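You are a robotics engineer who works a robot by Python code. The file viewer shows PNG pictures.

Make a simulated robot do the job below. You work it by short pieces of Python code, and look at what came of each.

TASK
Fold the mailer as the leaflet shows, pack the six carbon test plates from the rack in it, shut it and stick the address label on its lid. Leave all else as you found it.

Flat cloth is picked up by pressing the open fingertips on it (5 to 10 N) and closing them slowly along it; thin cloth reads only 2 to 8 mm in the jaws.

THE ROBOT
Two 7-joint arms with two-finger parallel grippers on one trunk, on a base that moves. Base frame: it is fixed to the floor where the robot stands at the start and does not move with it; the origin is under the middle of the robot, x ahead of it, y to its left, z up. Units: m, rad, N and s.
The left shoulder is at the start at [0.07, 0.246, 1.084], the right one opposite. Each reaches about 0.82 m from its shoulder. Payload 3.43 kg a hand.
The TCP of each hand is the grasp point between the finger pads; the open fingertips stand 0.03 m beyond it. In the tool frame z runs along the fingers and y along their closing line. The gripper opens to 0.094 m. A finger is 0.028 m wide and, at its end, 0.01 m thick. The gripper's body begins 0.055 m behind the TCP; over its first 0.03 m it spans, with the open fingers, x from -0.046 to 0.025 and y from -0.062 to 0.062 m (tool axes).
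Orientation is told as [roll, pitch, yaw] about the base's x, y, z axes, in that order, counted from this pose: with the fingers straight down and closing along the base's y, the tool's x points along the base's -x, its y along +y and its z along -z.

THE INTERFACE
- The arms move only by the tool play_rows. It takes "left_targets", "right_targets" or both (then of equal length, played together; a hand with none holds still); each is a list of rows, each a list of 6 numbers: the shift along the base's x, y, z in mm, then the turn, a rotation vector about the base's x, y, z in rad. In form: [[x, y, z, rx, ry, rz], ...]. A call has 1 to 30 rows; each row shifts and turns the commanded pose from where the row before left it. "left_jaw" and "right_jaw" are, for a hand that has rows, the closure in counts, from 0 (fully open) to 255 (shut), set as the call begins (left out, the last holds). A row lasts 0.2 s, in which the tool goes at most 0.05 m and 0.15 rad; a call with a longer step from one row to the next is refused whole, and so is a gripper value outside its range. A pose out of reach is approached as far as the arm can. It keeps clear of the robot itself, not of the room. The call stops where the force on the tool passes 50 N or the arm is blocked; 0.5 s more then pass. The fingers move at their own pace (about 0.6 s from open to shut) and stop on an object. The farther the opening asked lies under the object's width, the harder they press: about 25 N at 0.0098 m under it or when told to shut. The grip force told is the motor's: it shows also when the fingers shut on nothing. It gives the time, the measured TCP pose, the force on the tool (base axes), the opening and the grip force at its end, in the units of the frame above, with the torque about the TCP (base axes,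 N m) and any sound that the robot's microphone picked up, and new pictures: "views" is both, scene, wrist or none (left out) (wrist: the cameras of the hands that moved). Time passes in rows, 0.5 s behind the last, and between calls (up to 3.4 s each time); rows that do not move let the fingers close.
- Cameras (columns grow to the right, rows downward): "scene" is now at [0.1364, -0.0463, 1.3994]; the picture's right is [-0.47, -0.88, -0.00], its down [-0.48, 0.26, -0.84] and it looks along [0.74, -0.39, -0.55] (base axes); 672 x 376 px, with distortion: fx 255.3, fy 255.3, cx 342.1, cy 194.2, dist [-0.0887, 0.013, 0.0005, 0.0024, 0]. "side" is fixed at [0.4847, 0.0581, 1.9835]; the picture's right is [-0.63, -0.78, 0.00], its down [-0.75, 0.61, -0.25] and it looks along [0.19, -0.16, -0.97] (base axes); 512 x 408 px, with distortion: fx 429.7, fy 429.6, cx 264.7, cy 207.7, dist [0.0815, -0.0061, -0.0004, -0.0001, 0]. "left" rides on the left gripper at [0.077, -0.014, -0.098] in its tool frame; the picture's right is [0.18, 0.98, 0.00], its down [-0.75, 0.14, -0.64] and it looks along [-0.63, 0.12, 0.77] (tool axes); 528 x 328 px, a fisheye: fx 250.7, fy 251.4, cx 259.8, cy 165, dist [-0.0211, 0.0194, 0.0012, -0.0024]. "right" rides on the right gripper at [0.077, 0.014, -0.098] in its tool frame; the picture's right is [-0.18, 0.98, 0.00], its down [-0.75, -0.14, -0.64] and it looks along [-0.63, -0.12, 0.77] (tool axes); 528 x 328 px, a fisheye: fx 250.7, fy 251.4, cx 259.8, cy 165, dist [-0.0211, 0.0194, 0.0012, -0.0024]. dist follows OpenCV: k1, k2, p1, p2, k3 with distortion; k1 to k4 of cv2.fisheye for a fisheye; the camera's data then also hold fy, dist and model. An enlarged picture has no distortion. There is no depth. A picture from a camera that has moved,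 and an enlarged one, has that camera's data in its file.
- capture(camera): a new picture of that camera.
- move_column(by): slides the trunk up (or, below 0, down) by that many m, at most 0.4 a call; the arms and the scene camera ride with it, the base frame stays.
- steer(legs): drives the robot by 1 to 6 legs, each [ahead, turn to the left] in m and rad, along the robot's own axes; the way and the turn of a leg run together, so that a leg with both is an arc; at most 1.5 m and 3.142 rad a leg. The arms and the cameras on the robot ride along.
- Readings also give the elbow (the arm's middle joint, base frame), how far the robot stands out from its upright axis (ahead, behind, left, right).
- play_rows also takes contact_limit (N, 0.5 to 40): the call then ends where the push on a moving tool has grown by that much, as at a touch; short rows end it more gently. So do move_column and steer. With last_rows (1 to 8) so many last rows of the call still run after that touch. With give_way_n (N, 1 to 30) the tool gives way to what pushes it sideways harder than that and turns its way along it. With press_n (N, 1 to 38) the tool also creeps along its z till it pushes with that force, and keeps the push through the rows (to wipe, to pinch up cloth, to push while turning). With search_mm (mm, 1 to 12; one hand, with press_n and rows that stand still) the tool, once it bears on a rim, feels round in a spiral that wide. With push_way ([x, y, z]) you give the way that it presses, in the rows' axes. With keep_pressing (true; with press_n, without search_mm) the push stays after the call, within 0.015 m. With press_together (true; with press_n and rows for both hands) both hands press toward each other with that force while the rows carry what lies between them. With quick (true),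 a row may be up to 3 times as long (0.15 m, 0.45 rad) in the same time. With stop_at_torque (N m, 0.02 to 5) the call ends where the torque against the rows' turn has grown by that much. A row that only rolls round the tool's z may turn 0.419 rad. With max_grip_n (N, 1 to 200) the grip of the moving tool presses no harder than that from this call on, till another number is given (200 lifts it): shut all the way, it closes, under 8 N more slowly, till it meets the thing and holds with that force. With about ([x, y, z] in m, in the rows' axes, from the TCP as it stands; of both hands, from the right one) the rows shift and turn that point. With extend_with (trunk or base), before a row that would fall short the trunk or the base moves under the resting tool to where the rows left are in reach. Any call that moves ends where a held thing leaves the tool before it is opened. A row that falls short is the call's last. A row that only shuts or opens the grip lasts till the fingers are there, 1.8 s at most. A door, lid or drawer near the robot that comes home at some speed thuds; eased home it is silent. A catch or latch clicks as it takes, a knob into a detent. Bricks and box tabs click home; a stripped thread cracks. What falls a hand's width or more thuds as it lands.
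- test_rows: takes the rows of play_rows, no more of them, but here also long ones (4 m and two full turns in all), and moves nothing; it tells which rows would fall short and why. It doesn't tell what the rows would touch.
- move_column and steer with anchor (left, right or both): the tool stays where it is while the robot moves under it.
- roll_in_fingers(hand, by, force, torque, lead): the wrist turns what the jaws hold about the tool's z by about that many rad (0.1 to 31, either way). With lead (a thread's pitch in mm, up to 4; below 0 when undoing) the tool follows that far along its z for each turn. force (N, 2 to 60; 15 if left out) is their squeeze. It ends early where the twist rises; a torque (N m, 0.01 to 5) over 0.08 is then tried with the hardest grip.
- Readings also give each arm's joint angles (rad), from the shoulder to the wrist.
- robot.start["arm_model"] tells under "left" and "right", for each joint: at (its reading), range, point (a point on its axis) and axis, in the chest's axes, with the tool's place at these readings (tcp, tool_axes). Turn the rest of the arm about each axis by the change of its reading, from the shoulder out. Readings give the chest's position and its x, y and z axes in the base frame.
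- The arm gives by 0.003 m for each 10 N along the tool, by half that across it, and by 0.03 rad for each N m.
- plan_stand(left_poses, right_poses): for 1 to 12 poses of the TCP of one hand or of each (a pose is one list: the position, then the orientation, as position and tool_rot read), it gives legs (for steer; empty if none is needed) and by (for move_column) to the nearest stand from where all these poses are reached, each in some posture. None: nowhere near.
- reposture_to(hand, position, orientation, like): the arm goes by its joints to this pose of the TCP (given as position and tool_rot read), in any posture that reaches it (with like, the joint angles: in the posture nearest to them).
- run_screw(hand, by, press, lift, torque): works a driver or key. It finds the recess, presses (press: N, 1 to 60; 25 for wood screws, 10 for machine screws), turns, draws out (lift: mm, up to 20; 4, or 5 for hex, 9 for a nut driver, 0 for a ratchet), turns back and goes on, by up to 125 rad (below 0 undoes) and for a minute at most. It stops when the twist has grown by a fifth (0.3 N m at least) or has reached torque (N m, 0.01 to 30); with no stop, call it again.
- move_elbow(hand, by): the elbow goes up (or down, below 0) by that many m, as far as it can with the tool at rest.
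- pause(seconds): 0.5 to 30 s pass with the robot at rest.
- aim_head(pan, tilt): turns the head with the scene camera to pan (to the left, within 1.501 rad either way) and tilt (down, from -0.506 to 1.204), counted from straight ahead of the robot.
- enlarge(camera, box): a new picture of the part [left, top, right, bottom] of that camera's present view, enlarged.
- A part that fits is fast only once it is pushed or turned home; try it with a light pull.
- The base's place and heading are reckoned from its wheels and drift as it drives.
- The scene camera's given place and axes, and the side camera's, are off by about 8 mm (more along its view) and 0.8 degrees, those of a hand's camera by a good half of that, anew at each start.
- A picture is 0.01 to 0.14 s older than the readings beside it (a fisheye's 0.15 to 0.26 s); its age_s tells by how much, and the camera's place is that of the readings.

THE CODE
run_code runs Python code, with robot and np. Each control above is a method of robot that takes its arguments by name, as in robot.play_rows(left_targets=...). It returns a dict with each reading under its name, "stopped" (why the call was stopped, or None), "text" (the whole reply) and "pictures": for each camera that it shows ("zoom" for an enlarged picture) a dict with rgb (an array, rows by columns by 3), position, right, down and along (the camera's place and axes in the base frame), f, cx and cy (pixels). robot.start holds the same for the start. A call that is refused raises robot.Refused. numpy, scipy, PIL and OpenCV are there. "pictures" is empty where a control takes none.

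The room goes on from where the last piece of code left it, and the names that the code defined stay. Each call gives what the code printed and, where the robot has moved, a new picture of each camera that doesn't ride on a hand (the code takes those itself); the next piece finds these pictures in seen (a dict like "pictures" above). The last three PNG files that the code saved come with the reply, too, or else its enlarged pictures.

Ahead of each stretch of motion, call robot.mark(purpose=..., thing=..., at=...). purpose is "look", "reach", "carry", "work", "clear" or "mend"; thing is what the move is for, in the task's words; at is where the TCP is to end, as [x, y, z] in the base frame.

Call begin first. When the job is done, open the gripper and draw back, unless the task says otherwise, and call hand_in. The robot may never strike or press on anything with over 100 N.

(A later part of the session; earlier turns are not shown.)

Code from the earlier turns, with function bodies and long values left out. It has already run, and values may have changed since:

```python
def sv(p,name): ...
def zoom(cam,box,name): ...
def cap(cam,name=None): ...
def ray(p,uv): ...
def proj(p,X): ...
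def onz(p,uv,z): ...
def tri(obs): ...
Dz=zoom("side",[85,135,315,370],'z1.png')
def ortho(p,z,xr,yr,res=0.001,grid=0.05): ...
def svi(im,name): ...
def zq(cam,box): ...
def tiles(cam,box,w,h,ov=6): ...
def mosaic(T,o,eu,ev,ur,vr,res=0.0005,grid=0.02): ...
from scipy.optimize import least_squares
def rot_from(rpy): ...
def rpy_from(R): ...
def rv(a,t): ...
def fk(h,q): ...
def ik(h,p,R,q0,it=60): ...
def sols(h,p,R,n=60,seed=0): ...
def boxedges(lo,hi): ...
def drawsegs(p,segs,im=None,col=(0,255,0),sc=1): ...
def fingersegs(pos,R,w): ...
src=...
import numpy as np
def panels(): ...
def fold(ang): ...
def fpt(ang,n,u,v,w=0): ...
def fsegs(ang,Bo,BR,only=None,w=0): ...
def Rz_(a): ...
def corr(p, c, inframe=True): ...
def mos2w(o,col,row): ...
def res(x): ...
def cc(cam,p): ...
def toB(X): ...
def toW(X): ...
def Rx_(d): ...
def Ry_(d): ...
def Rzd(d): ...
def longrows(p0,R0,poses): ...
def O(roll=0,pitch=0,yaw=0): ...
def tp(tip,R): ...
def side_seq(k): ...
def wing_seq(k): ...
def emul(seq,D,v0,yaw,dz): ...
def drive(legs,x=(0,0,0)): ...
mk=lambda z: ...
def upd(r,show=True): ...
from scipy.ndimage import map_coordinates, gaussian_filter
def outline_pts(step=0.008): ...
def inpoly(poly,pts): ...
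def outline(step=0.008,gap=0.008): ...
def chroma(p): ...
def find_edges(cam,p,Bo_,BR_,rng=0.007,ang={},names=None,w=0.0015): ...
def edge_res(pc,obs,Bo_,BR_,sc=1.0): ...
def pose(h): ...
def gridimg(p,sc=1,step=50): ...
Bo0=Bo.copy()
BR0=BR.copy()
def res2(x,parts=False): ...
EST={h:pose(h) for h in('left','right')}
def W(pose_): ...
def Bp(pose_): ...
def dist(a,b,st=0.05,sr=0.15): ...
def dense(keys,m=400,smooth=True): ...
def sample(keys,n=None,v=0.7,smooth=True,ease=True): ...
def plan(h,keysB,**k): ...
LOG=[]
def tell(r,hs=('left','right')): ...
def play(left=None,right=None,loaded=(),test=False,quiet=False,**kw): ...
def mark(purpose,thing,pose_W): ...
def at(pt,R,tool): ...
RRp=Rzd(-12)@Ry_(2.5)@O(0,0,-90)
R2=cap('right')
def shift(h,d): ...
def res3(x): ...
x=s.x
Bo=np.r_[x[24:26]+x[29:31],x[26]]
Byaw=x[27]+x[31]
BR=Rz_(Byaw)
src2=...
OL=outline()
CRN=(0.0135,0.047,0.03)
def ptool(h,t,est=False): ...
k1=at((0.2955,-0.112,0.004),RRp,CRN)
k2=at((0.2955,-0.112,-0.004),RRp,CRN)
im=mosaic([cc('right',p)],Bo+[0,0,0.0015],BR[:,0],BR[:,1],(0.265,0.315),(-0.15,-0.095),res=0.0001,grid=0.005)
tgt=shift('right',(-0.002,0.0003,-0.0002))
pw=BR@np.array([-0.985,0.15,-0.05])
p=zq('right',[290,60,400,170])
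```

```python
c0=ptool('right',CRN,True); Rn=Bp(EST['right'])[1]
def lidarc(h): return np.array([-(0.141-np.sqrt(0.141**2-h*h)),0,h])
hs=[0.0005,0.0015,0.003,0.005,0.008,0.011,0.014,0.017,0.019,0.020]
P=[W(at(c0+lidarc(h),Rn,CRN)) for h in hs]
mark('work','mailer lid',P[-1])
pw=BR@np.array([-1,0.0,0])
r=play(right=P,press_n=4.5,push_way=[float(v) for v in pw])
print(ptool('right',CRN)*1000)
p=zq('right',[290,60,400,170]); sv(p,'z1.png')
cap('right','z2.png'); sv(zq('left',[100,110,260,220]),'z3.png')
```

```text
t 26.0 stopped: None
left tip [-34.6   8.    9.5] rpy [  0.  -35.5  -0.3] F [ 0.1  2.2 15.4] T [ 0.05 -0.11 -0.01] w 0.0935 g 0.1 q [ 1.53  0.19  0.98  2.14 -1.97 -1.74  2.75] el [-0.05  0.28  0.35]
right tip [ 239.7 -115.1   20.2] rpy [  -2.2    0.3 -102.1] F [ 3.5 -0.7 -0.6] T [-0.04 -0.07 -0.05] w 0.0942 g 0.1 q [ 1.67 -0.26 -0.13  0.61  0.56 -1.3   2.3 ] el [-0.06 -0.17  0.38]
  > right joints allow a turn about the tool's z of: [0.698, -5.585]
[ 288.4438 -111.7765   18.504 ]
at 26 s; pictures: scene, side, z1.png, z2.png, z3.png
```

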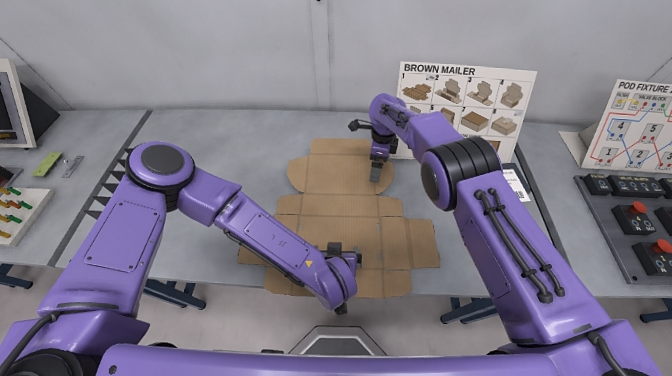

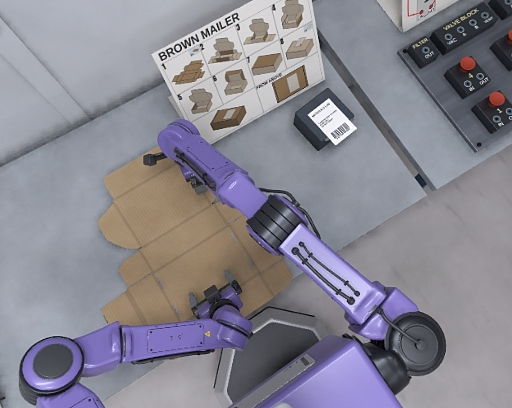

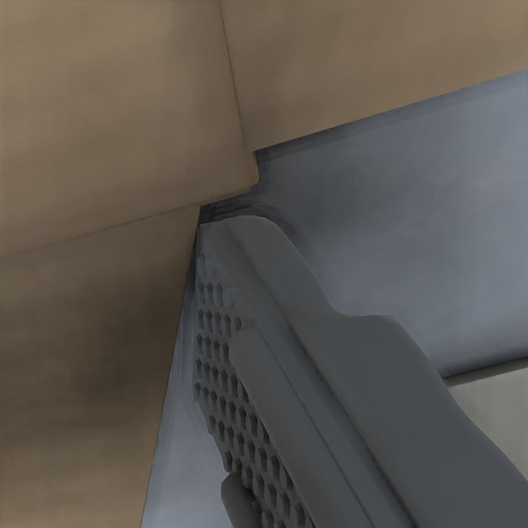

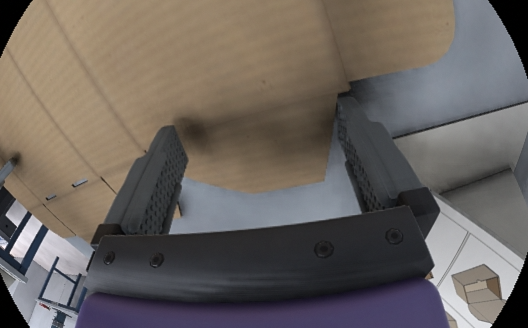

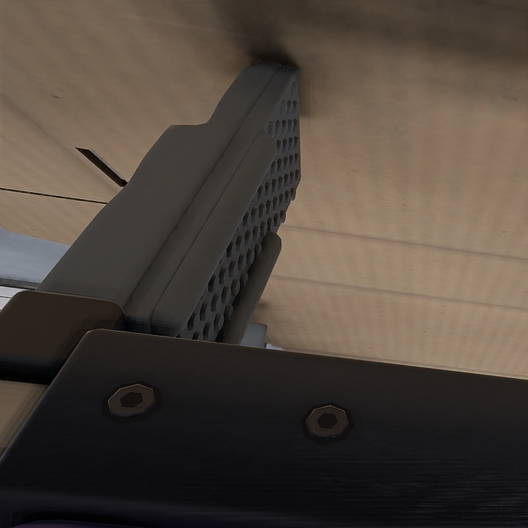

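```python
c1=ptool('right',CRN,True); Rn=Bp(EST['right'])[1]
ax=np.array([np.cos(np.radians(12)),-np.sin(np.radians(12)),0])
P=[]
for f in np.r_[0.03,0.09,np.linspace(0.17,0.92,10),0.97,1]:
    h=0.020+0.022*f
    P.append(W(at(c1+lidarc(h)-lidarc(0.02),rv(ax,np.radians(35*f))@Rn,CRN)))
play(right=P,test=True)
mark('work','mailer lid',P[-1])
r=play(right=P,press_n=4.5,push_way=[float(v) for v in pw])
print(ptool('right',CRN)*1000)
p=zq('right',[290,60,400,170]); sv(p,'z1.png')
cap('right','z2.png'); sv(zq('scene',[260,110,440,250]),'z3.png')
```

```text
14 rows: every row is in reach
t 29.2 stopped: None
left tip [-35.4   8.8  10.1] rpy [  0.1 -35.7  -0.4] F [ 1.6  2.5 13. ] T [ 0.02 -0.1  -0.04] w 0.0935 g 0.0 q [ 1.53  0.19  0.98  2.14 -1.98 -1.73  2.75] el [-0.05  0.28  0.35]
right tip [ 225.1 -112.5   34.8] rpy [  -2.9   35.2 -102.5] F [-0.2 -0.8 -0.9] T [ 0.01  0.   -0.01] w 0.0942 g 0.0 q [ 1.83  0.14  0.23  1.06  0.75 -0.94  1.59] el [-0.05 -0.28  0.43]
  > right joints allow a turn about the tool's z of: [1.571, -5.236]
[ 273.5854 -110.6184   40.6681]
at 29 s; pictures: scene, side, z1.png, z2.png, z3.png
```

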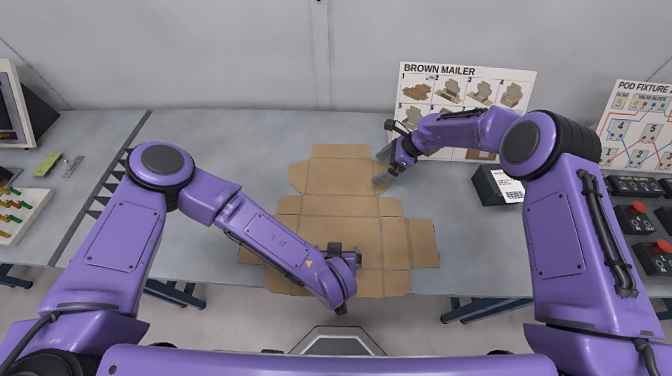

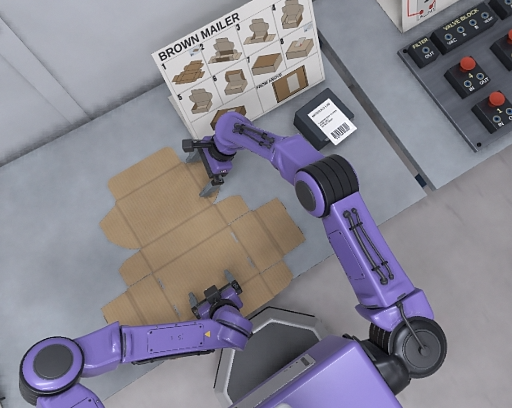

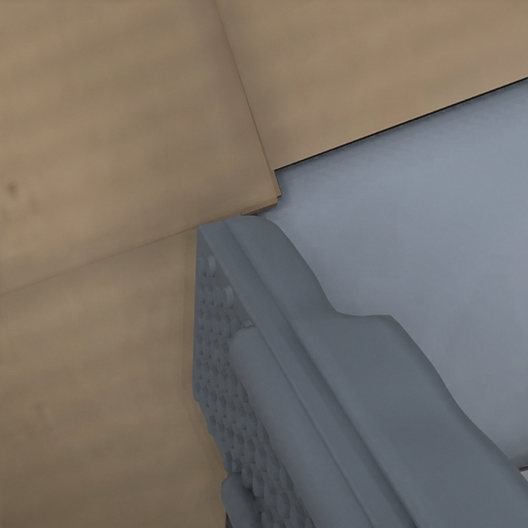

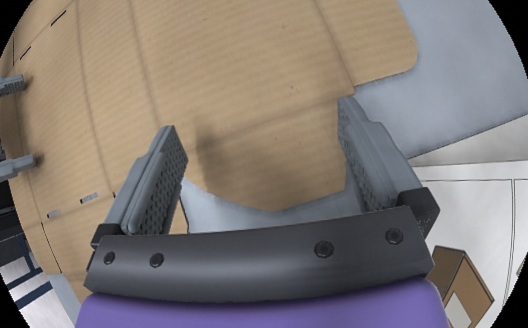

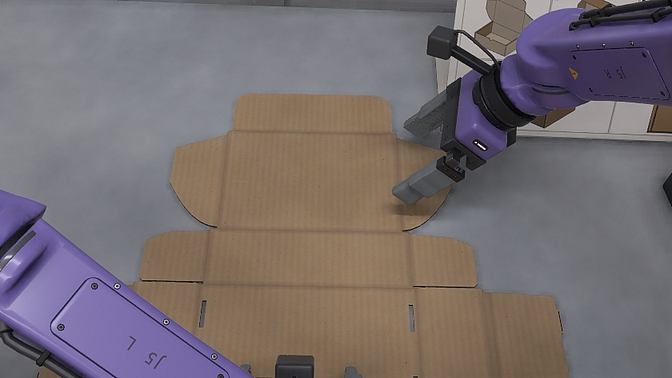

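```python
print(LOG[-1]); 
R3=cap('right'); L3=cap('left')
def hand_from_cam(h,p):
    s=1 if h=='right' else -1
    return p['position']
pm,Rm=pose('right'); print('cam in tool frame',(R3['position']-pm)@Rm)
print((R2['position']),)
def fitB(views,ang={},x0=None):
    def f(z): return np.concatenate([edge_res(cc(c,p),ob,np.r_[z[:2],Bo[2]],Rz_(z[2])) for c,p,ob in views])
    s=least_squares(f,[Bo[0],Bo[1],Byaw],loss='soft_l1',f_scale=0.5,x_scale=0.01); return s.x,np.median(np.abs(f(s.x)))
Dn=zq('side',[85,135,315,370]); ob=find_edges('side',Dn,Bo0,BR0,0.007); z1,e1=fitB([('side',Dn,ob)])
ob=find_edges('side',Dz,Bo0,BR0,0.007); z0,e0=fitB([('side',Dz,ob)])
print('blank moved (side cam)',z1-z0,e0,e1)
svi(drawsegs(cc('right',R3),fsegs({},Bo,BR,w=0.0015),sc=2),'z1.png')
```

```text
time_s: 29.2
left_position: [0.6104, 0.1271, 0.8859]
left_tool_rot: [0.001, -0.623, -0.099]
left_wrist_force: [1.8, 2.3, 13.0]
left_still pressing with: 14
left_torque: [0.01, -0.1, -0.04]
left_width: 0.0935
left_grasp_force: 0.0
left_joint angles: [1.529, 0.192, 0.977, 2.142, -1.976, -1.733, 2.751]
left_elbow: [0.6369, 0.3976, 1.1995]
right_position: [0.8723, -0.0361, 0.9107]
right_tool_rot: [-0.05, 0.614, -1.881]
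right_wrist_force: [-0.3, -0.8, -0.9]
right_torque: [0.01, 0.0, -0.01]
right_width: 0.0942
right_grasp_force: 0.0
right_joint angles: [1.829, 0.136, 0.23, 1.059, 0.754, -0.941, 1.587]
right_elbow: [0.5865, -0.1573, 1.2783]
right joints allow a turn about the tool's z of: [1.571, -5.236]
trunk travel left (down, up): [-0.81, 0.03]
robot x, y, heading: [0.2546, 0.1532, -0.085]
stands out: [0.692, 0.272, 0.353, 0.339]
chest position: [0.2565, 0.1536, 1.2298]
chest axes: [[0.9959, -0.0908, 0.0009], [0.0908, 0.9959, -0.0002], [-0.0008, 0.0003, 1.0]]
head pan, tilt: [0.002, 0.977]
cam in tool frame [ 0.0783  0.0134 -0.0971]
[0.9441 0.0444 1.0258]
blank moved (side cam) [-0.0007 -0.0003 -0.0031] 0.19892745561746542 0.20017192340234316
at 29 s; pictures: z1.png
```

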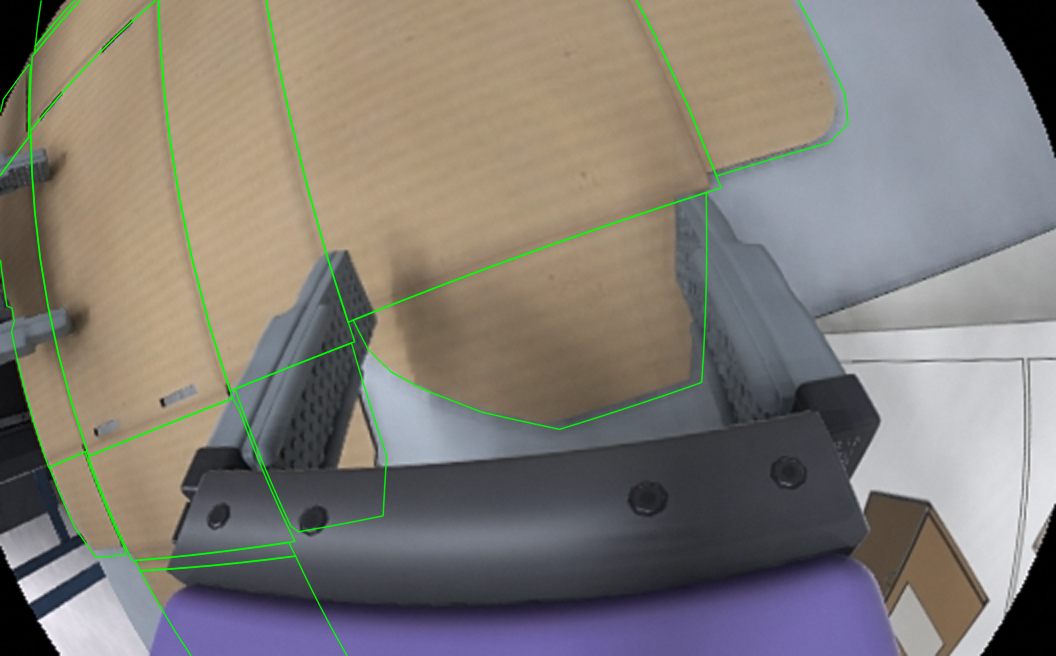

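```python
Sn=zq('scene',[270,125,420,235]); 
svi(drawsegs(cc('scene',Sn),fsegs({},Bo,BR,w=0.0015),sc=2),'z1.png')
sv(zq('scene',[280,135,400,203]),'z2.png')
Dn2=zq('side',[95,140,235,260]); svi(drawsegs(cc('side',Dn2),fsegs({},np.r_[x[24:26],Bo[2]],Rz_(x[27]),w=0.0015),sc=2),'z3.png')
```

```text
at 29 s; pictures: z1.png, z2.png, z3.png
```

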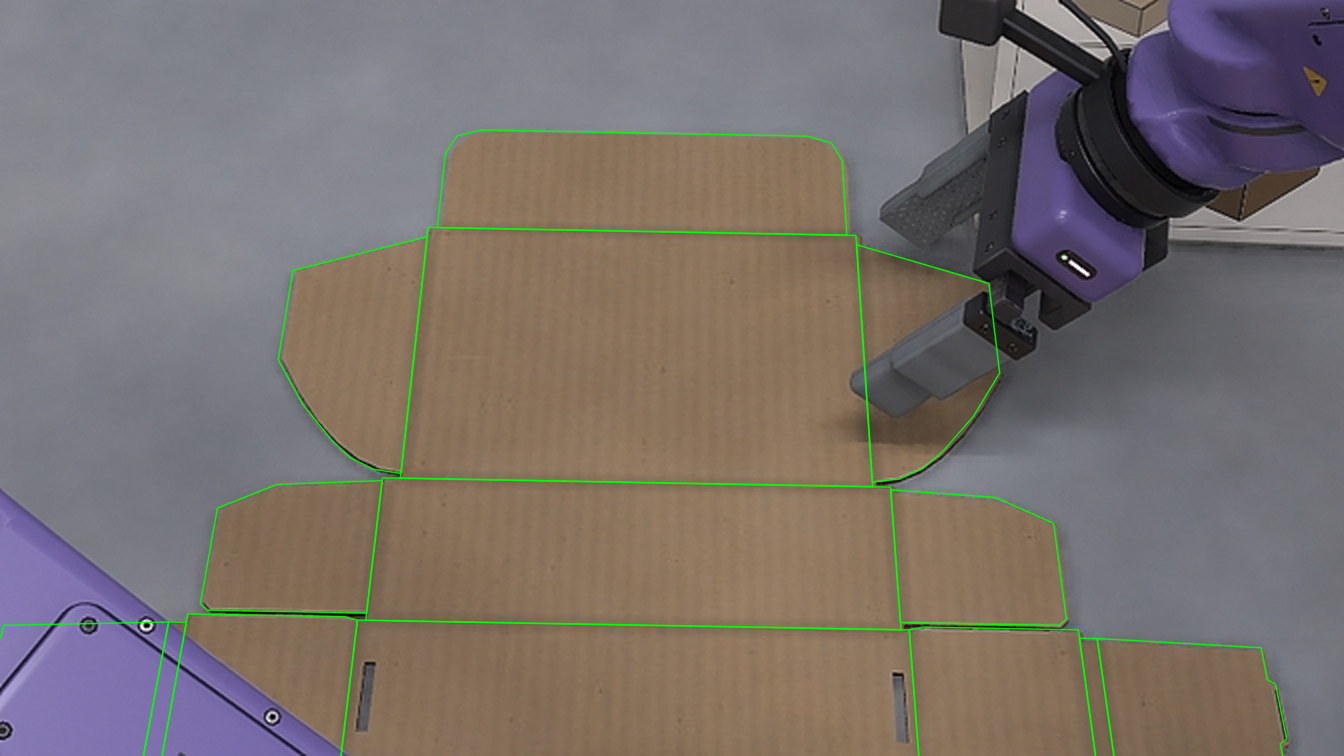

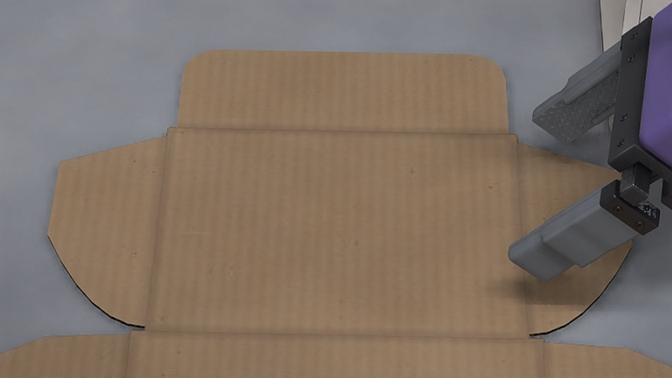

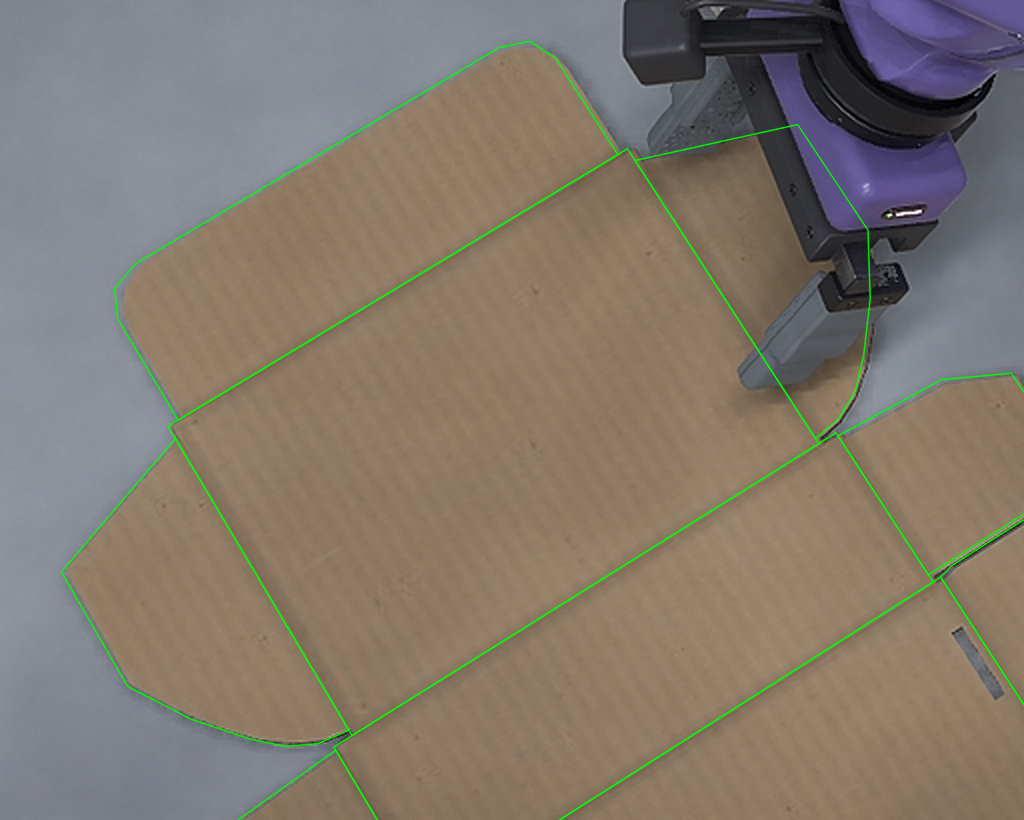

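```python
Bo[:2]+=[-0.0007,-0.0003]; Byaw+=-0.0031; BR=Rz_(Byaw)
def RP(yaw,tilt,tw): return Rzd(-yaw)@Ry_(tilt)@Rx_(tw)@O(0,0,-90)
k0=at((0.290,-0.112,0.022),RP(16,2.5,10),CRN); k1=at((0.294,-0.112,0.003),RP(17,2.6,0),CRN); k2=at((0.294,-0.112,-0.004),RP(17,2.6,0),CRN)
P=plan('right',[k0,k1],n=9); play(right=P,test=True)
mark('mend','mailer lid',W(k2))
play(right=P)
print(ptool('right',CRN)*1000)
r=play(right=plan('right',[k2],n=10,ease=False),contact_limit=2)
print(ptool('right',CRN)*1000)
p=zq('right',[290,60,400,170]); sv(p,'z1.png')
im=mosaic([cc('right',p)],Bo+[0,0,0.0015],BR[:,0],BR[:,1],(0.265,0.315),(-0.15,-0.095),res=0.0001,grid=0.005); svi(im,'z2.png')
```

```text
9 rows: every row is in reach
right err mm [-1.7 -0.7  0.6] [ 0.17 -0.02  0.29]
t 31.6 stopped: None
left tip [-34.8   9.   10.1] rpy [  0.1 -35.7  -0.3] F [ 1.2  1.4 14.3] T [ 0.01 -0.11 -0.03] w 0.0935 g 0.1 q [ 1.53  0.19  0.98  2.14 -1.98 -1.73  2.75] el [-0.05  0.28  0.35]
right tip [ 243.4 -111.8    5.7] rpy [  -2.6    0.2 -106.7] F [ 0.1 -0.7  0.1] T [-0.01 -0.    0.  ] w 0.0942 g 0.1 q [ 1.53 -0.24 -0.14  0.4   0.57 -1.39  2.43] el [-0.06 -0.18  0.34]
  > right joints allow a turn about the tool's z of: [0.524, -5.585]
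[ 292.2678 -112.3831    3.6111]
t 33.7 stopped: stopped in row 8 (right hand): the force on the tool changed by as much as was asked; the commanded pose now lies on the row's line, as far along as the tool got
left tip [-34.8   9.   10.1] rpy [  0.1 -35.7  -0.3] F [ 1.2  2.1 13.6] T [ 0.02 -0.13 -0.06] w 0.0935 g 0.1 q [ 1.53  0.19  0.98  2.14 -1.98 -1.73  2.75] el [-0.05  0.28  0.35]
right tip [ 245.5 -111.5    0.4] rpy [  -2.6    0.3 -106.8] F [-0.1 -0.6  1.1] T [-0.05 -0.08 -0.05] w 0.0942 g 0.0 q [ 1.51 -0.24 -0.14  0.37  0.56 -1.4   2.44] el [-0.06 -0.18  0.33]
  > right joints allow a turn about the tool's z of: [0.524, -5.585]
  > stopped in row 8 (right hand): the force on the tool changed by as much as was asked; the commanded pose now lies on the row's line, as far along as the tool got
[ 294.398  -112.0807   -1.616 ]
at 34 s; pictures: scene, side, z1.png, z2.png
```

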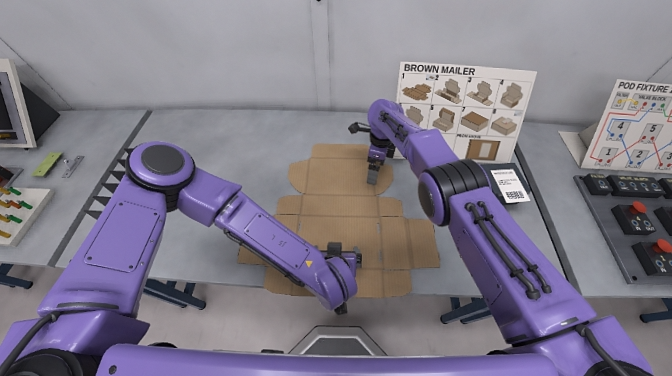

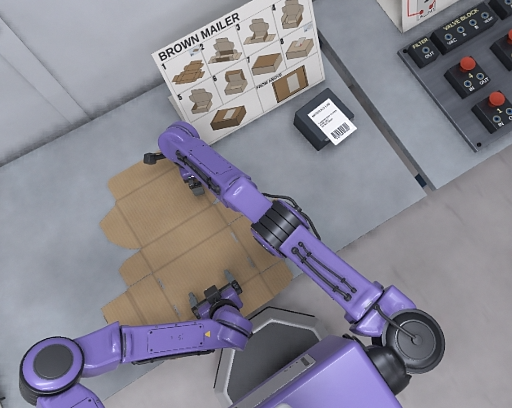

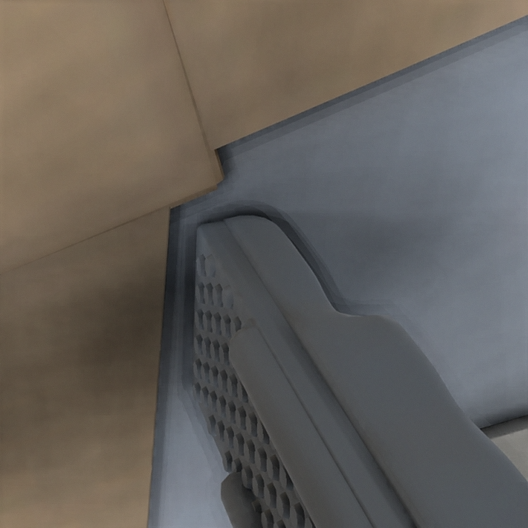

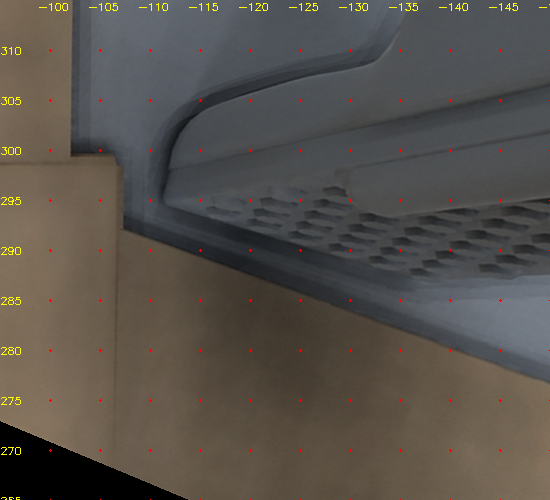

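```python
mark('work','mailer',EST['left'])
play(left=[EST['left']]*3,press_n=22,push_way=[0,0,-1],keep_pressing=True,quiet=True)
c0=ptool('right',CRN,True); Rn=Bp(EST['right'])[1]
dR=Rn@RP(17,2.6,0).T
P=[W(at(c0+[-0.0025,0.0003,0],Rn,CRN))]+[W(at(c0+[-0.004,0.0005,0],Rn,CRN))]*6
c0=c0+[-0.004,0.0005,0]
hs=[0.0005,0.0015,0.003,0.005,0.008,0.011,0.014,0.016]
P+=[W(at(c0+lidarc(h),Rn,CRN)) for h in hs]
for f in np.r_[0.03,0.08,np.linspace(0.15,1,11)]:
    P.append(W(at(c0+lidarc(0.016+0.008*f),dR@RP(17,2.6+1.4*f,13*f),CRN)))
mark('work','mailer lid',P[-1])
pw=BR@np.array([-0.99,0.14,0])
r=play(right=P,press_n=7,push_way=[float(v) for v in pw])
print(ptool('right',CRN)*1000,(c0+lidarc(0.024))*1000)
p=zq('right',[290,60,400,170]); sv(p,'z1.png')
sv(zq('scene',[280,125,420,204]),'z2.png')
```

```text
t 40.4 stopped: None
left tip [-35.3   8.8   9.9] rpy [ -0.  -35.7  -0.4] F [-1.3  4.3 23.1] T [ 0.03 -0.08 -0.12] w 0.0936 g 0.0 q [ 1.53  0.19  0.98  2.14 -1.98 -1.73  2.75] el [-0.05  0.28  0.35]
right tip [ 238.2 -111.    24.7] rpy [  -3.6   12.7 -108. ] F [ 6.2 -2.5 -0.2] T [-0.07 -0.2  -0.08] w 0.0942 g 0.7 q [ 1.78 -0.16 -0.01  0.82  0.64 -1.1   2.13] el [-0.05 -0.2   0.41]
  > right joints allow a turn about the tool's z of: [0.873, -5.585]
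[ 287.1265 -112.3331   24.7803] [ 288.3405 -111.5807   22.384 ]
at 40 s; pictures: scene, side, z1.png, z2.png
```

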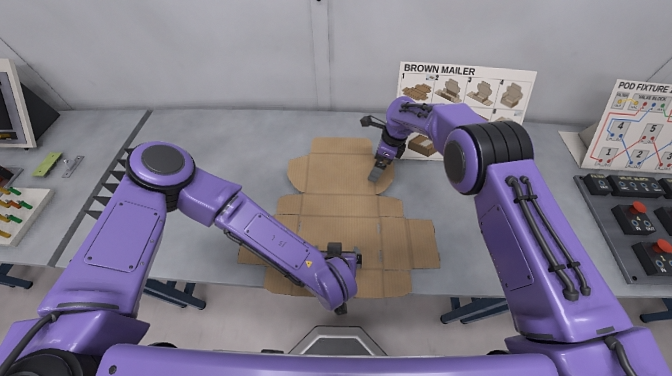

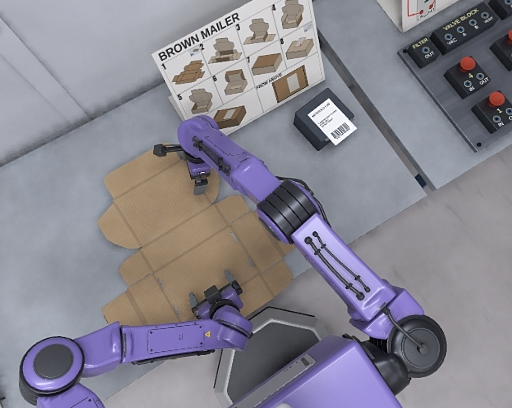

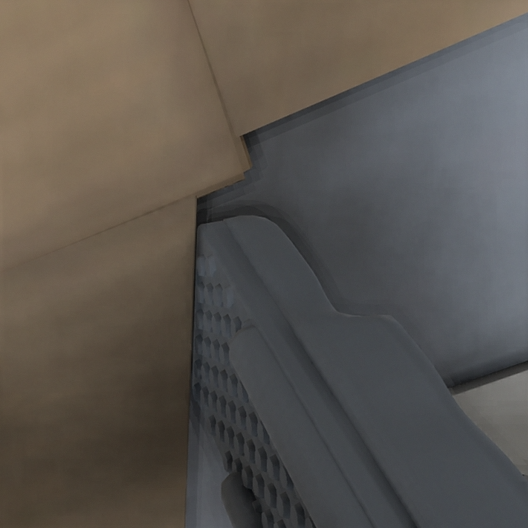

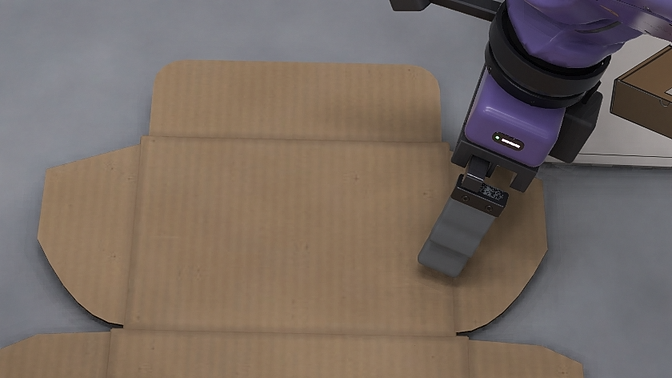

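```python
def find_edges2(cam,p,ang,rng=0.007,names=None,w=0.0015,pc=None):
    # returns observations tied to panels, for fitting fold angles
    C=chroma(p); pc=pc or cc(cam,p); H,Wd=C.shape; obs=[]; P,T=fold(ang); s=np.linspace(-rng,rng,57)
    for n,x,nn in OL:
        if names and n not in names: continue
        R,t=T[n]; X=toW(np.c_[x+s[:,None]*nn,np.full(len(s),w)]@R.T+t)
        if ((X-pc['position'])@pc['along']).min()<0.02: continue
        uv=proj(pc,X)
        if uv.min()<2 or uv[:,0].max()>Wd-3 or uv[:,1].max()>H-3: continue
        c=map_coordinates(C,[uv[:,1],uv[:,0]],order=1); hi,lo=c[:6].mean(),c[-6:].mean()
        if hi<18 or hi-lo<20 or lo<-35: continue
        k=np.argmax(c<(hi+lo)/2)
        if k<4 or (c[k:]>(hi+lo)/2).any(): continue
        f=(c[k-1]-(hi+lo)/2)/(c[k-1]-c[k]); obs.append((uv[k-1]+f*(uv[k]-uv[k-1]),n,np.r_[x,w],np.r_[nn,0]))
    return pc,obs
def fitang(views,ang,free,names=None,rngs=(0.012,0.006,0.004),pose_free=False):
    ang=dict(ang)
    for rng in rngs:
        V=[find_edges2(c,p,ang,rng,names) for c,p in views]
        def f(z):
            a=dict(ang); a.update(zip(free,z)); P,T=fold(a); r=[]
            for pc,ob in V:
                if ob: r.append(edge_res(pc,[(e,T[n][0]@X+T[n][1],T[n][0]@nn,T[n][0][:,2]) for e,n,X,nn in ob],Bo,BR))
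            return np.concatenate(r+[(z-np.array([ang.get(k,0) for k in free]))*0.05])
        s=least_squares(f,[ang.get(k,0) for k in free],loss='soft_l1',f_scale=0.7); ang.update(zip(free,s.x))
    print({k:round(float(v),1) for k,v in ang.items()},[len(o) for _,o in V],'med',np.median(np.abs(f(s.x))).round(2))
    return ang
Sn=zq('scene',[270,120,420,235]); Rn_=cap('right')
A=fitang([('scene',Sn),('right',Rn_)],{'lid':10},['back','lid','dustR','dustL','tuck'],names=['tuck','dustR','dustL','beL','beR'])
svi(drawsegs(cc('scene',Sn),fsegs(A,Bo,BR,w=0.0015),sc=2),'z1.png'); svi(drawsegs(cc('right',Rn_),fsegs(A,Bo,BR,w=0.0015),sc=2),'z2.png')
```

```text
{'lid': 8.0, 'back': 1.2, 'dustR': -1.2, 'dustL': 0.2, 'tuck': -1.8} [66, 18] med 0.45
at 40 s; pictures: z1.png, z2.png
```

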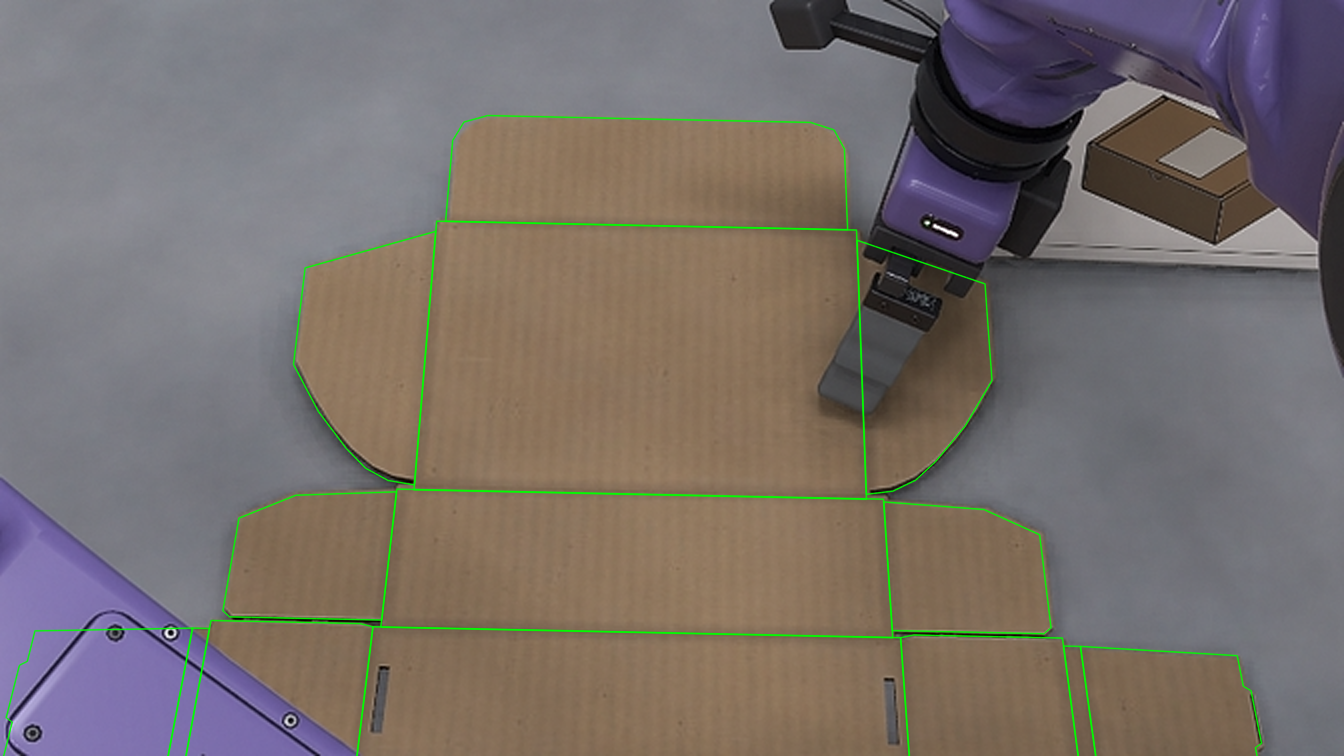

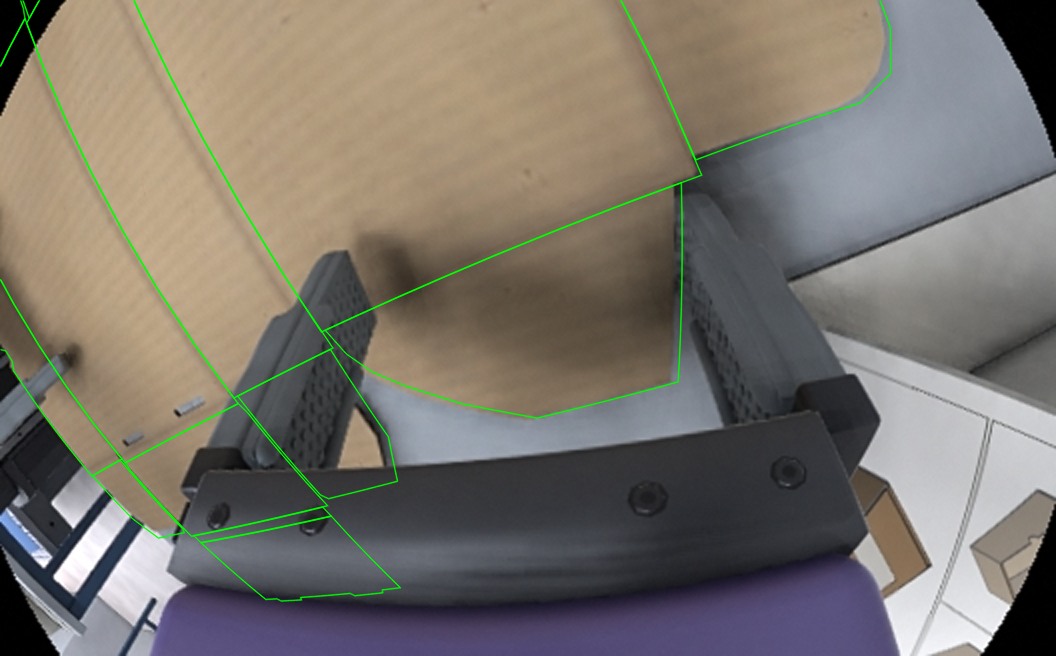

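```python
c1=ptool('right',CRN,True); Rn=Bp(EST['right'])[1]; dR=Rn@RP(17,4,13).T
P=[]
fs=np.cumsum(np.r_[0.3,0.6,np.linspace(0.8,1.5,20),1.0,0.5]); fs/=fs[-1]
for f in fs:
    P.append(W(at(c1+lidarc(0.024+0.020*f)-lidarc(0.024),dR@RP(17-1.2*np.sin(np.pi*f),4+8*f**2,13+35*f),CRN)))
play(right=P,test=True)
mark('work','mailer lid',P[-1])
r=play(right=P,press_n=6,push_way=[float(v) for v in pw])
print(ptool('right',CRN)*1000,(c1+lidarc(0.044)-lidarc(0.024))*1000)
p=zq('right',[290,60,400,170]); sv(p,'z1.png')
Sn=zq('scene',[270,110,420,235]); Rn_=cap('right')
A=fitang([('scene',Sn),('right',Rn_)],{'lid':16},['back','lid','dustR','dustL','tuck'],names=['tuck','dustR','dustL','beL','beR'])
svi(drawsegs(cc('scene',Sn),fsegs(A,Bo,BR,w=0.0015),sc=1.5),'z2.png'); svi(drawsegs(cc('right',Rn_),fsegs(A,Bo,BR,w=0.0015),sc=2),'z3.png')
```

```text
24 rows: every row is in reach
t 45.7 stopped: None
left tip [-35.2   8.9  10. ] rpy [ -0.  -35.8  -0.2] F [-0.7  3.5 21.7] T [ 0.05 -0.15 -0.12] w 0.0936 g 0.1 q [ 1.53  0.19  0.98  2.14 -1.98 -1.73  2.75] el [-0.05  0.28  0.35]
right tip [ 196.6 -100.6   42.8] rpy [ -17.    46.9 -119.1] F [ 0.5 -0.3 -0.3] T [0.02 0.04 0.  ] w 0.0942 g 0.1 q [ 1.81  0.31  0.36  1.19  0.87 -0.95  1.54] el [-0.06 -0.32  0.42]
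  > right joints allow a turn about the tool's z of: [1.571, -5.411]
[ 245.2802 -105.6122   43.2759] [ 282.143  -112.3331   44.7803]
{'lid': -10.5, 'back': 4.8, 'dustR': 17.4, 'dustL': -1.7, 'tuck': 25.6} [33, 13] med 0.62
at 46 s; pictures: scene, side, z1.png, z2.png, z3.png
```

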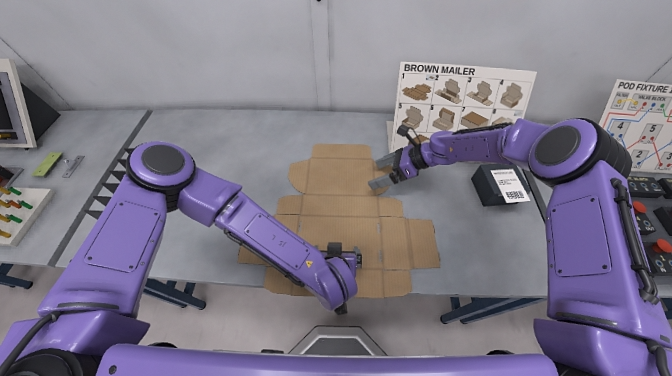

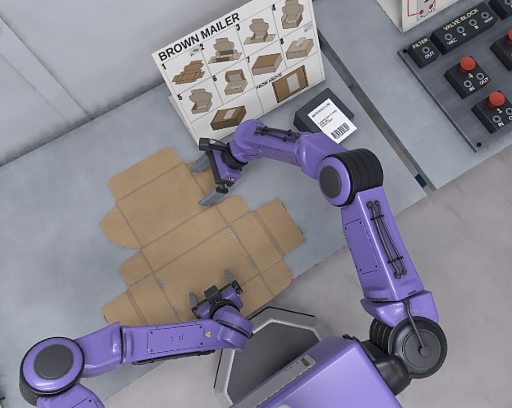

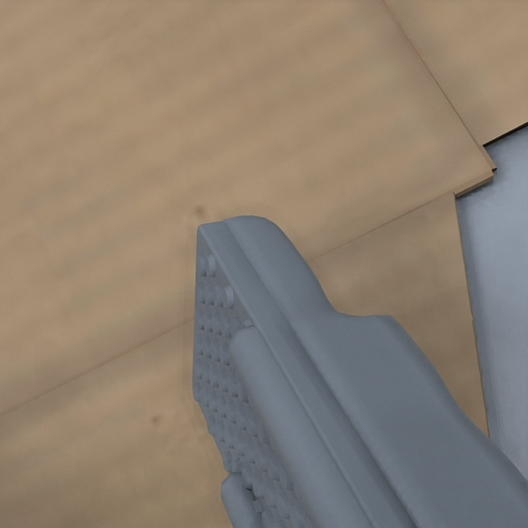

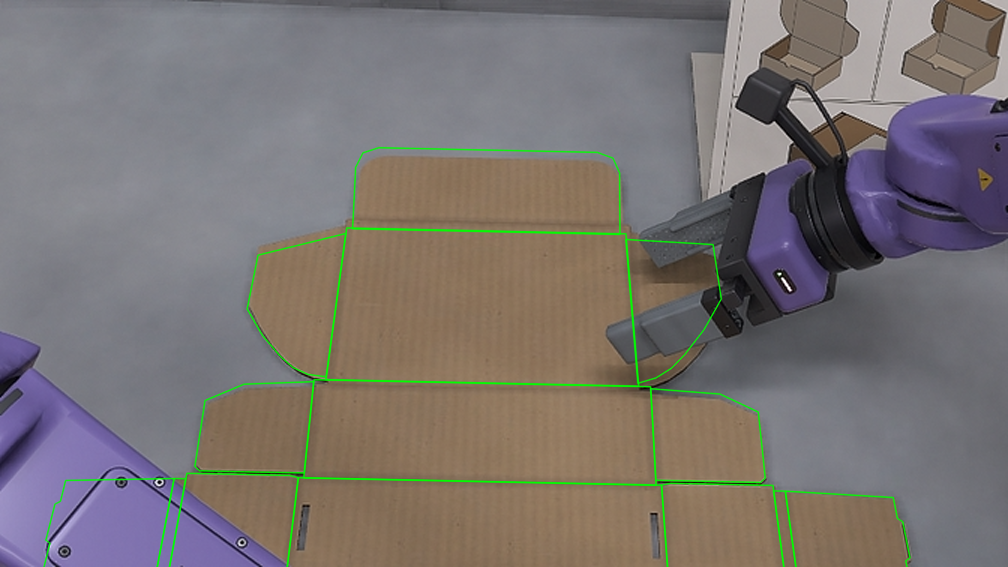

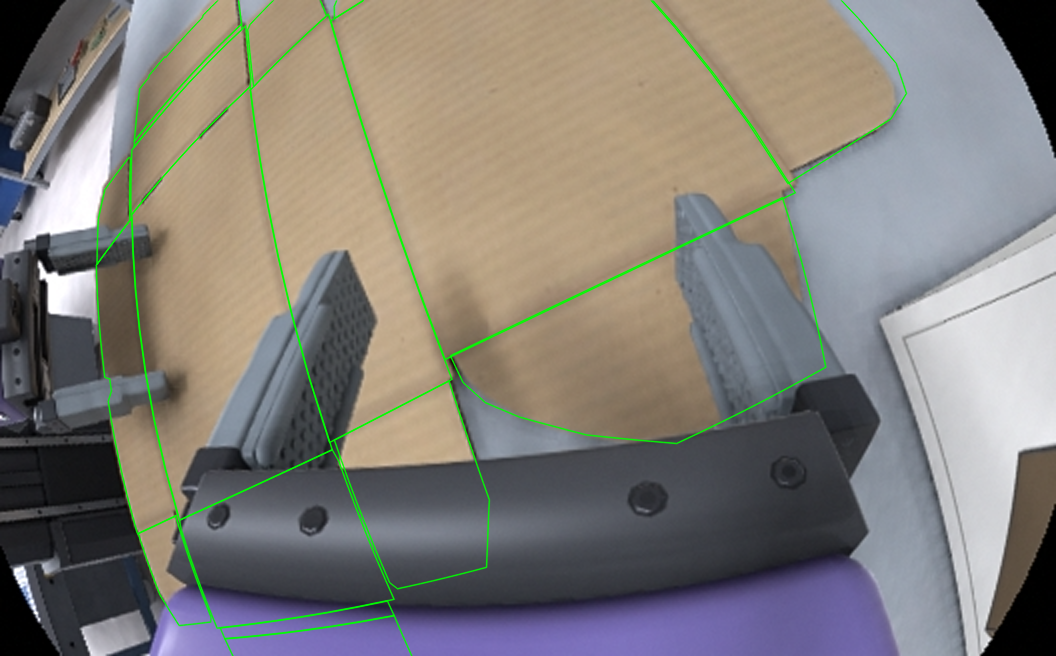

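```python
def boxpts(lo,hi,d=0.005):
    g=[np.linspace(a,b,max(2,int(np.ceil(abs(b-a)/d))+1)) for a,b in zip(lo,hi)]
    X=np.stack(np.meshgrid(*g,indexing='ij'),-1); m=np.zeros(X.shape[:3],bool)
    m[[0,-1]]=1; m[:,[0,-1]]=1; m[:,:,[0,-1]]=1
    return X[m]
def cylpts(r,z0,z1,d=0.008):
    a=np.linspace(0,2*np.pi,int(2*np.pi*r/d),endpoint=False)
    return np.array([(r*np.cos(t),r*np.sin(t),z) for t in a for z in np.arange(z0,z1+1e-9,d)])
_HP={}
def handpts(h,w):
    key=(h,round(w,3))
    if key in _HP: return _HP[key]
    H={}
    for n,s in (('f+',1),('f-',-1)):
        H[n]=np.vstack([boxpts((-0.014,s*w/2,0.008),(0.014,s*(w/2+0.010),0.03),0.003),boxpts((-0.014,s*w/2,-0.055),(0.014,s*(w/2+0.0155),0.008),0.004)])
    yb=max(0.052,w/2+0.016)
    H['body']=np.vstack([boxpts((-0.025,-yb,-0.075),(0.025,yb,-0.055),0.005),boxpts((-0.046,-0.054,-0.108),(0.025,0.054,-0.062),0.006)])
    H['wrist']=np.vstack([cylpts(0.047,-0.15,-0.105),cylpts(0.06,-0.25,-0.15)])
    cy=-0.016 if h=='left' else 0.016
    H['cam']=np.vstack([boxpts((0.066,cy-0.02,-0.132),(0.108,cy+0.02,-0.088),0.006),boxpts((0.03,cy-0.008,-0.14),(0.07,cy+0.008,-0.115),0.006)])
    _HP[key]=H; return H
def polydist(poly,X):
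    a=poly; b=np.roll(poly,-1,0); d=b-a
    t=np.clip(((X[:,None,:2]-a)*d).sum(2)/(d*d).sum(1),0,1)
    e=np.linalg.norm(X[:,None,:2]-(a+t[...,None]*d),axis=2).min(1)
    x,y=X[:,:1],X[:,1:2]
    with np.errstate(divide='ignore',invalid='ignore'):
        c=((a[:,1]>y)!=(b[:,1]>y))&(x<d[:,0]*(y-a[:,1])/d[:,1]+a[:,0])
    e[c.sum(1)%2==1]=0
    return np.hypot(e,X[:,2])
TEDGE=-0.134
def clear(h,poseB,w,ang,lim=0.012,root=None,table=True):
    P,T=fold(ang); p,R=poseB; out={}
    for part,X in handpts(h,w).items():
        X=X@R.T+p
        if table:
            dz=X[:,2]+0.0015; du=TEDGE-X[:,0]
            d=np.where(du<=0,dz,np.where(dz>0,np.hypot(du,dz),du)).min()
            if d<lim: out[part+':table']=round(d*1000,1)
        if root is not None: X=(X-root[1])@root[0]
        for n,dd in P.items():
            Rr_,t=T[n]; Y=(X-t)@Rr_; Y=Y[np.abs(Y[:,2])<lim+0.002]
            if len(Y)==0: continue
            d=polydist(dd['poly'],Y).min()-0.0015
            if d<lim: out[part+':'+n]=round(d*1000,1)
    return {k:float(v) for k,v in out.items()}
from scipy.spatial import cKDTree
def handgap(pL_,wL,pR_,wR):
    A_=np.vstack(list(handpts('left',wL).values()))@pL_[1].T+pL_[0]; B_=np.vstack(list(handpts('right',wR).values()))@pR_[1].T+pR_[0]
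    return round(float(cKDTree(A_).query(B_)[0].min()*1000))
Sn=zq('scene',[228,135,450,305]); ob=find_edges('scene',Sn,Bo,BR,0.006); z,e=fitB([('scene',Sn,ob)]); print(z-[Bo[0],Bo[1],Byaw],e)
im=mosaic([cc('scene',zq('scene',[225,255,450,315])),cc('side',zq('side',[160,240,330,370]))],Bo+[0,0,-0.0015],BR[:,0],BR[:,1],(-0.18,-0.08),(-0.28,0.28),res=0.0005,grid=0.02); 
im2=mosaic([cc('scene',zq('scene',[225,255,450,315]))],Bo+[0,0,-0.0015],BR[:,0],BR[:,1],(-0.18,-0.08),(-0.28,0.28),res=0.0005,grid=0.02)
svi(np.vstack([im,im2]),'z1.png')
```

```text
[-0.0001 -0.0003 -0.0033] 0.1735800619828004
at 46 s; pictures: z1.png
```

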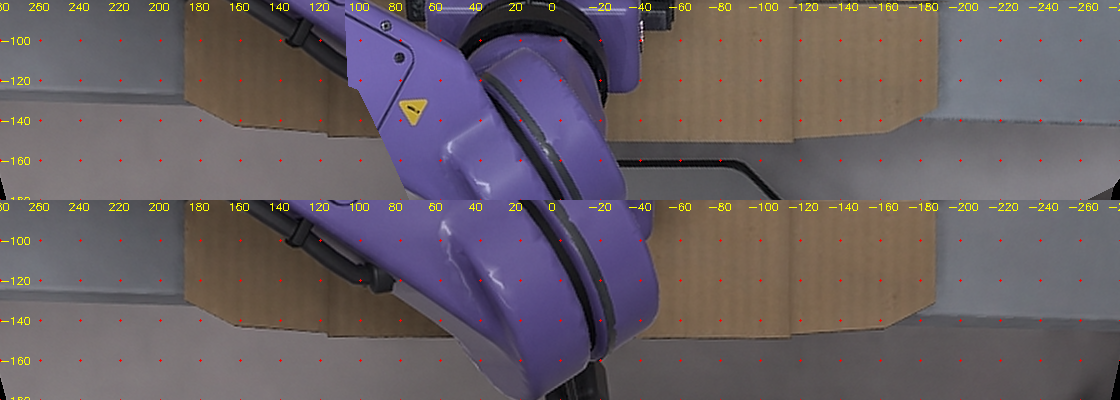

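```python
Bo[:2]=z[:2]; Byaw=z[2]; BR=Rz_(Byaw); TEDGE=-0.130
E=(-0.014,0,0.03); ELO=(-0.014,0,0.03)
RLf=O(-25,-32)
RRh=O(45,0,-90)
Rb_hover=at((0.147,-0.065,0.008),RRh,ELO)
PR=plan('right',[Rb_hover],n=14)
Lk=[at((-0.05,0.02,0.045),O(-6,-35),E),at((-0.15,0.052,0.028),O(-20,-33),E),at((-0.158,0.062,-0.012),RLf,E),at((-0.139,0.065,-0.028),RLf,E)]
PL=plan('left',Lk,n=14)
play(PL,PR,test=True)
for i,(a,b) in enumerate(zip(PL,PR)):
    w=max(0,0.094*(1-(i+1)/3)); print(i,clear('left',Bp(a),w,{}),clear('right',Bp(b),0.094,{},0.006))
# lifting arc: the point of the finger's upper face that meets the wall's edge follows that edge
CP=np.array([-0.014,0,0.03-0.021])
print((Lk[-1][0]+RLf@CP)*1000)
def arcpose(th): return at((0.0763-0.2265*np.cos(np.radians(th)),0.058,0.2265*np.sin(np.radians(th))),RLf,CP)
print(robot.test_rows(left_targets=longrows(*EST['left'],[PL[5],PL[9],PL[-1]]+[W(arcpose(t)) for t in (0,15,30,45,60)]))['text'])
for th in (0,20,40,60):
    Rb=Ry_(th); root=(Rb,np.array([0.0763,0,0])-Rb@[0.0763,0,0])
    print(th,clear('left',arcpose(th),0,{'back':th},root=root),clear('right',at((0.147,-0.065,0.0015),RRh,ELO),0.094,{'back':th},0.02,root=root,table=False))
```

```text
14 rows: left hand would fall short: row 6, 7, 8, 9, 10 (row 6: the arm would meet the robot's body; short by 0.005 m and 0.017 rad; another posture of the arm reaches the last pose; with extend_with the robot looks for a place from which the rows are in reach)
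0 {'f+:table': 9.0, 'f+:base': 6.0, 'f-:table': 10.3, 'f-:base': 7.3} {}
1 {} {}
2 {} {}
3 {} {}
4 {} {}
5 {} {}
6 {} {}
7 {} {}
8 {} {}
9 {} {}
10 {'f+:front': 6.2, 'f-:front': 6.3} {}
11 {'f-:front': 11.4} {}
12 {'f+:front': 9.9, 'f-:front': 7.2} {}
13 {'f+:table': 9.0, 'f+:front': 6.1, 'f-:table': 9.0, 'f-:front': 2.4} {}
[-150.1283   72.5264  -11.8596]
left hand would fall short: row 1, 2, 3, 4, 5, 6, 7, 8 (row 1: the arm would meet the robot's body; short by 0.005 m and 0.017 rad; the last pose is in reach with the trunk moved by -0.2 m; with extend_with the robot looks for a place from which the rows are in reach)
0 {'f+:table': 9.1, 'f+:front': -0.1, 'f-:table': 9.1, 'f-:front': -1.2} {'f+:lid': 0.0, 'f-:base': 12.3, 'f-:back': -0.0}
20 {'f+:front': -0.6, 'f-:front': -1.5} {'f+:lid': 0.0, 'f-:base': 12.3, 'f-:back': 0.0}
40 {'f+:front': -1.1, 'f-:front': -1.4} {'f+:lid': 0.0, 'f-:base': 12.3, 'f-:back': 0.0}
60 {'f+:front': -1.5, 'f-:front': -1.4} {'f+:lid': 0.0, 'f-:base': 12.3, 'f-:back': 0.0}
at 46 s; pictures: scene, side
```

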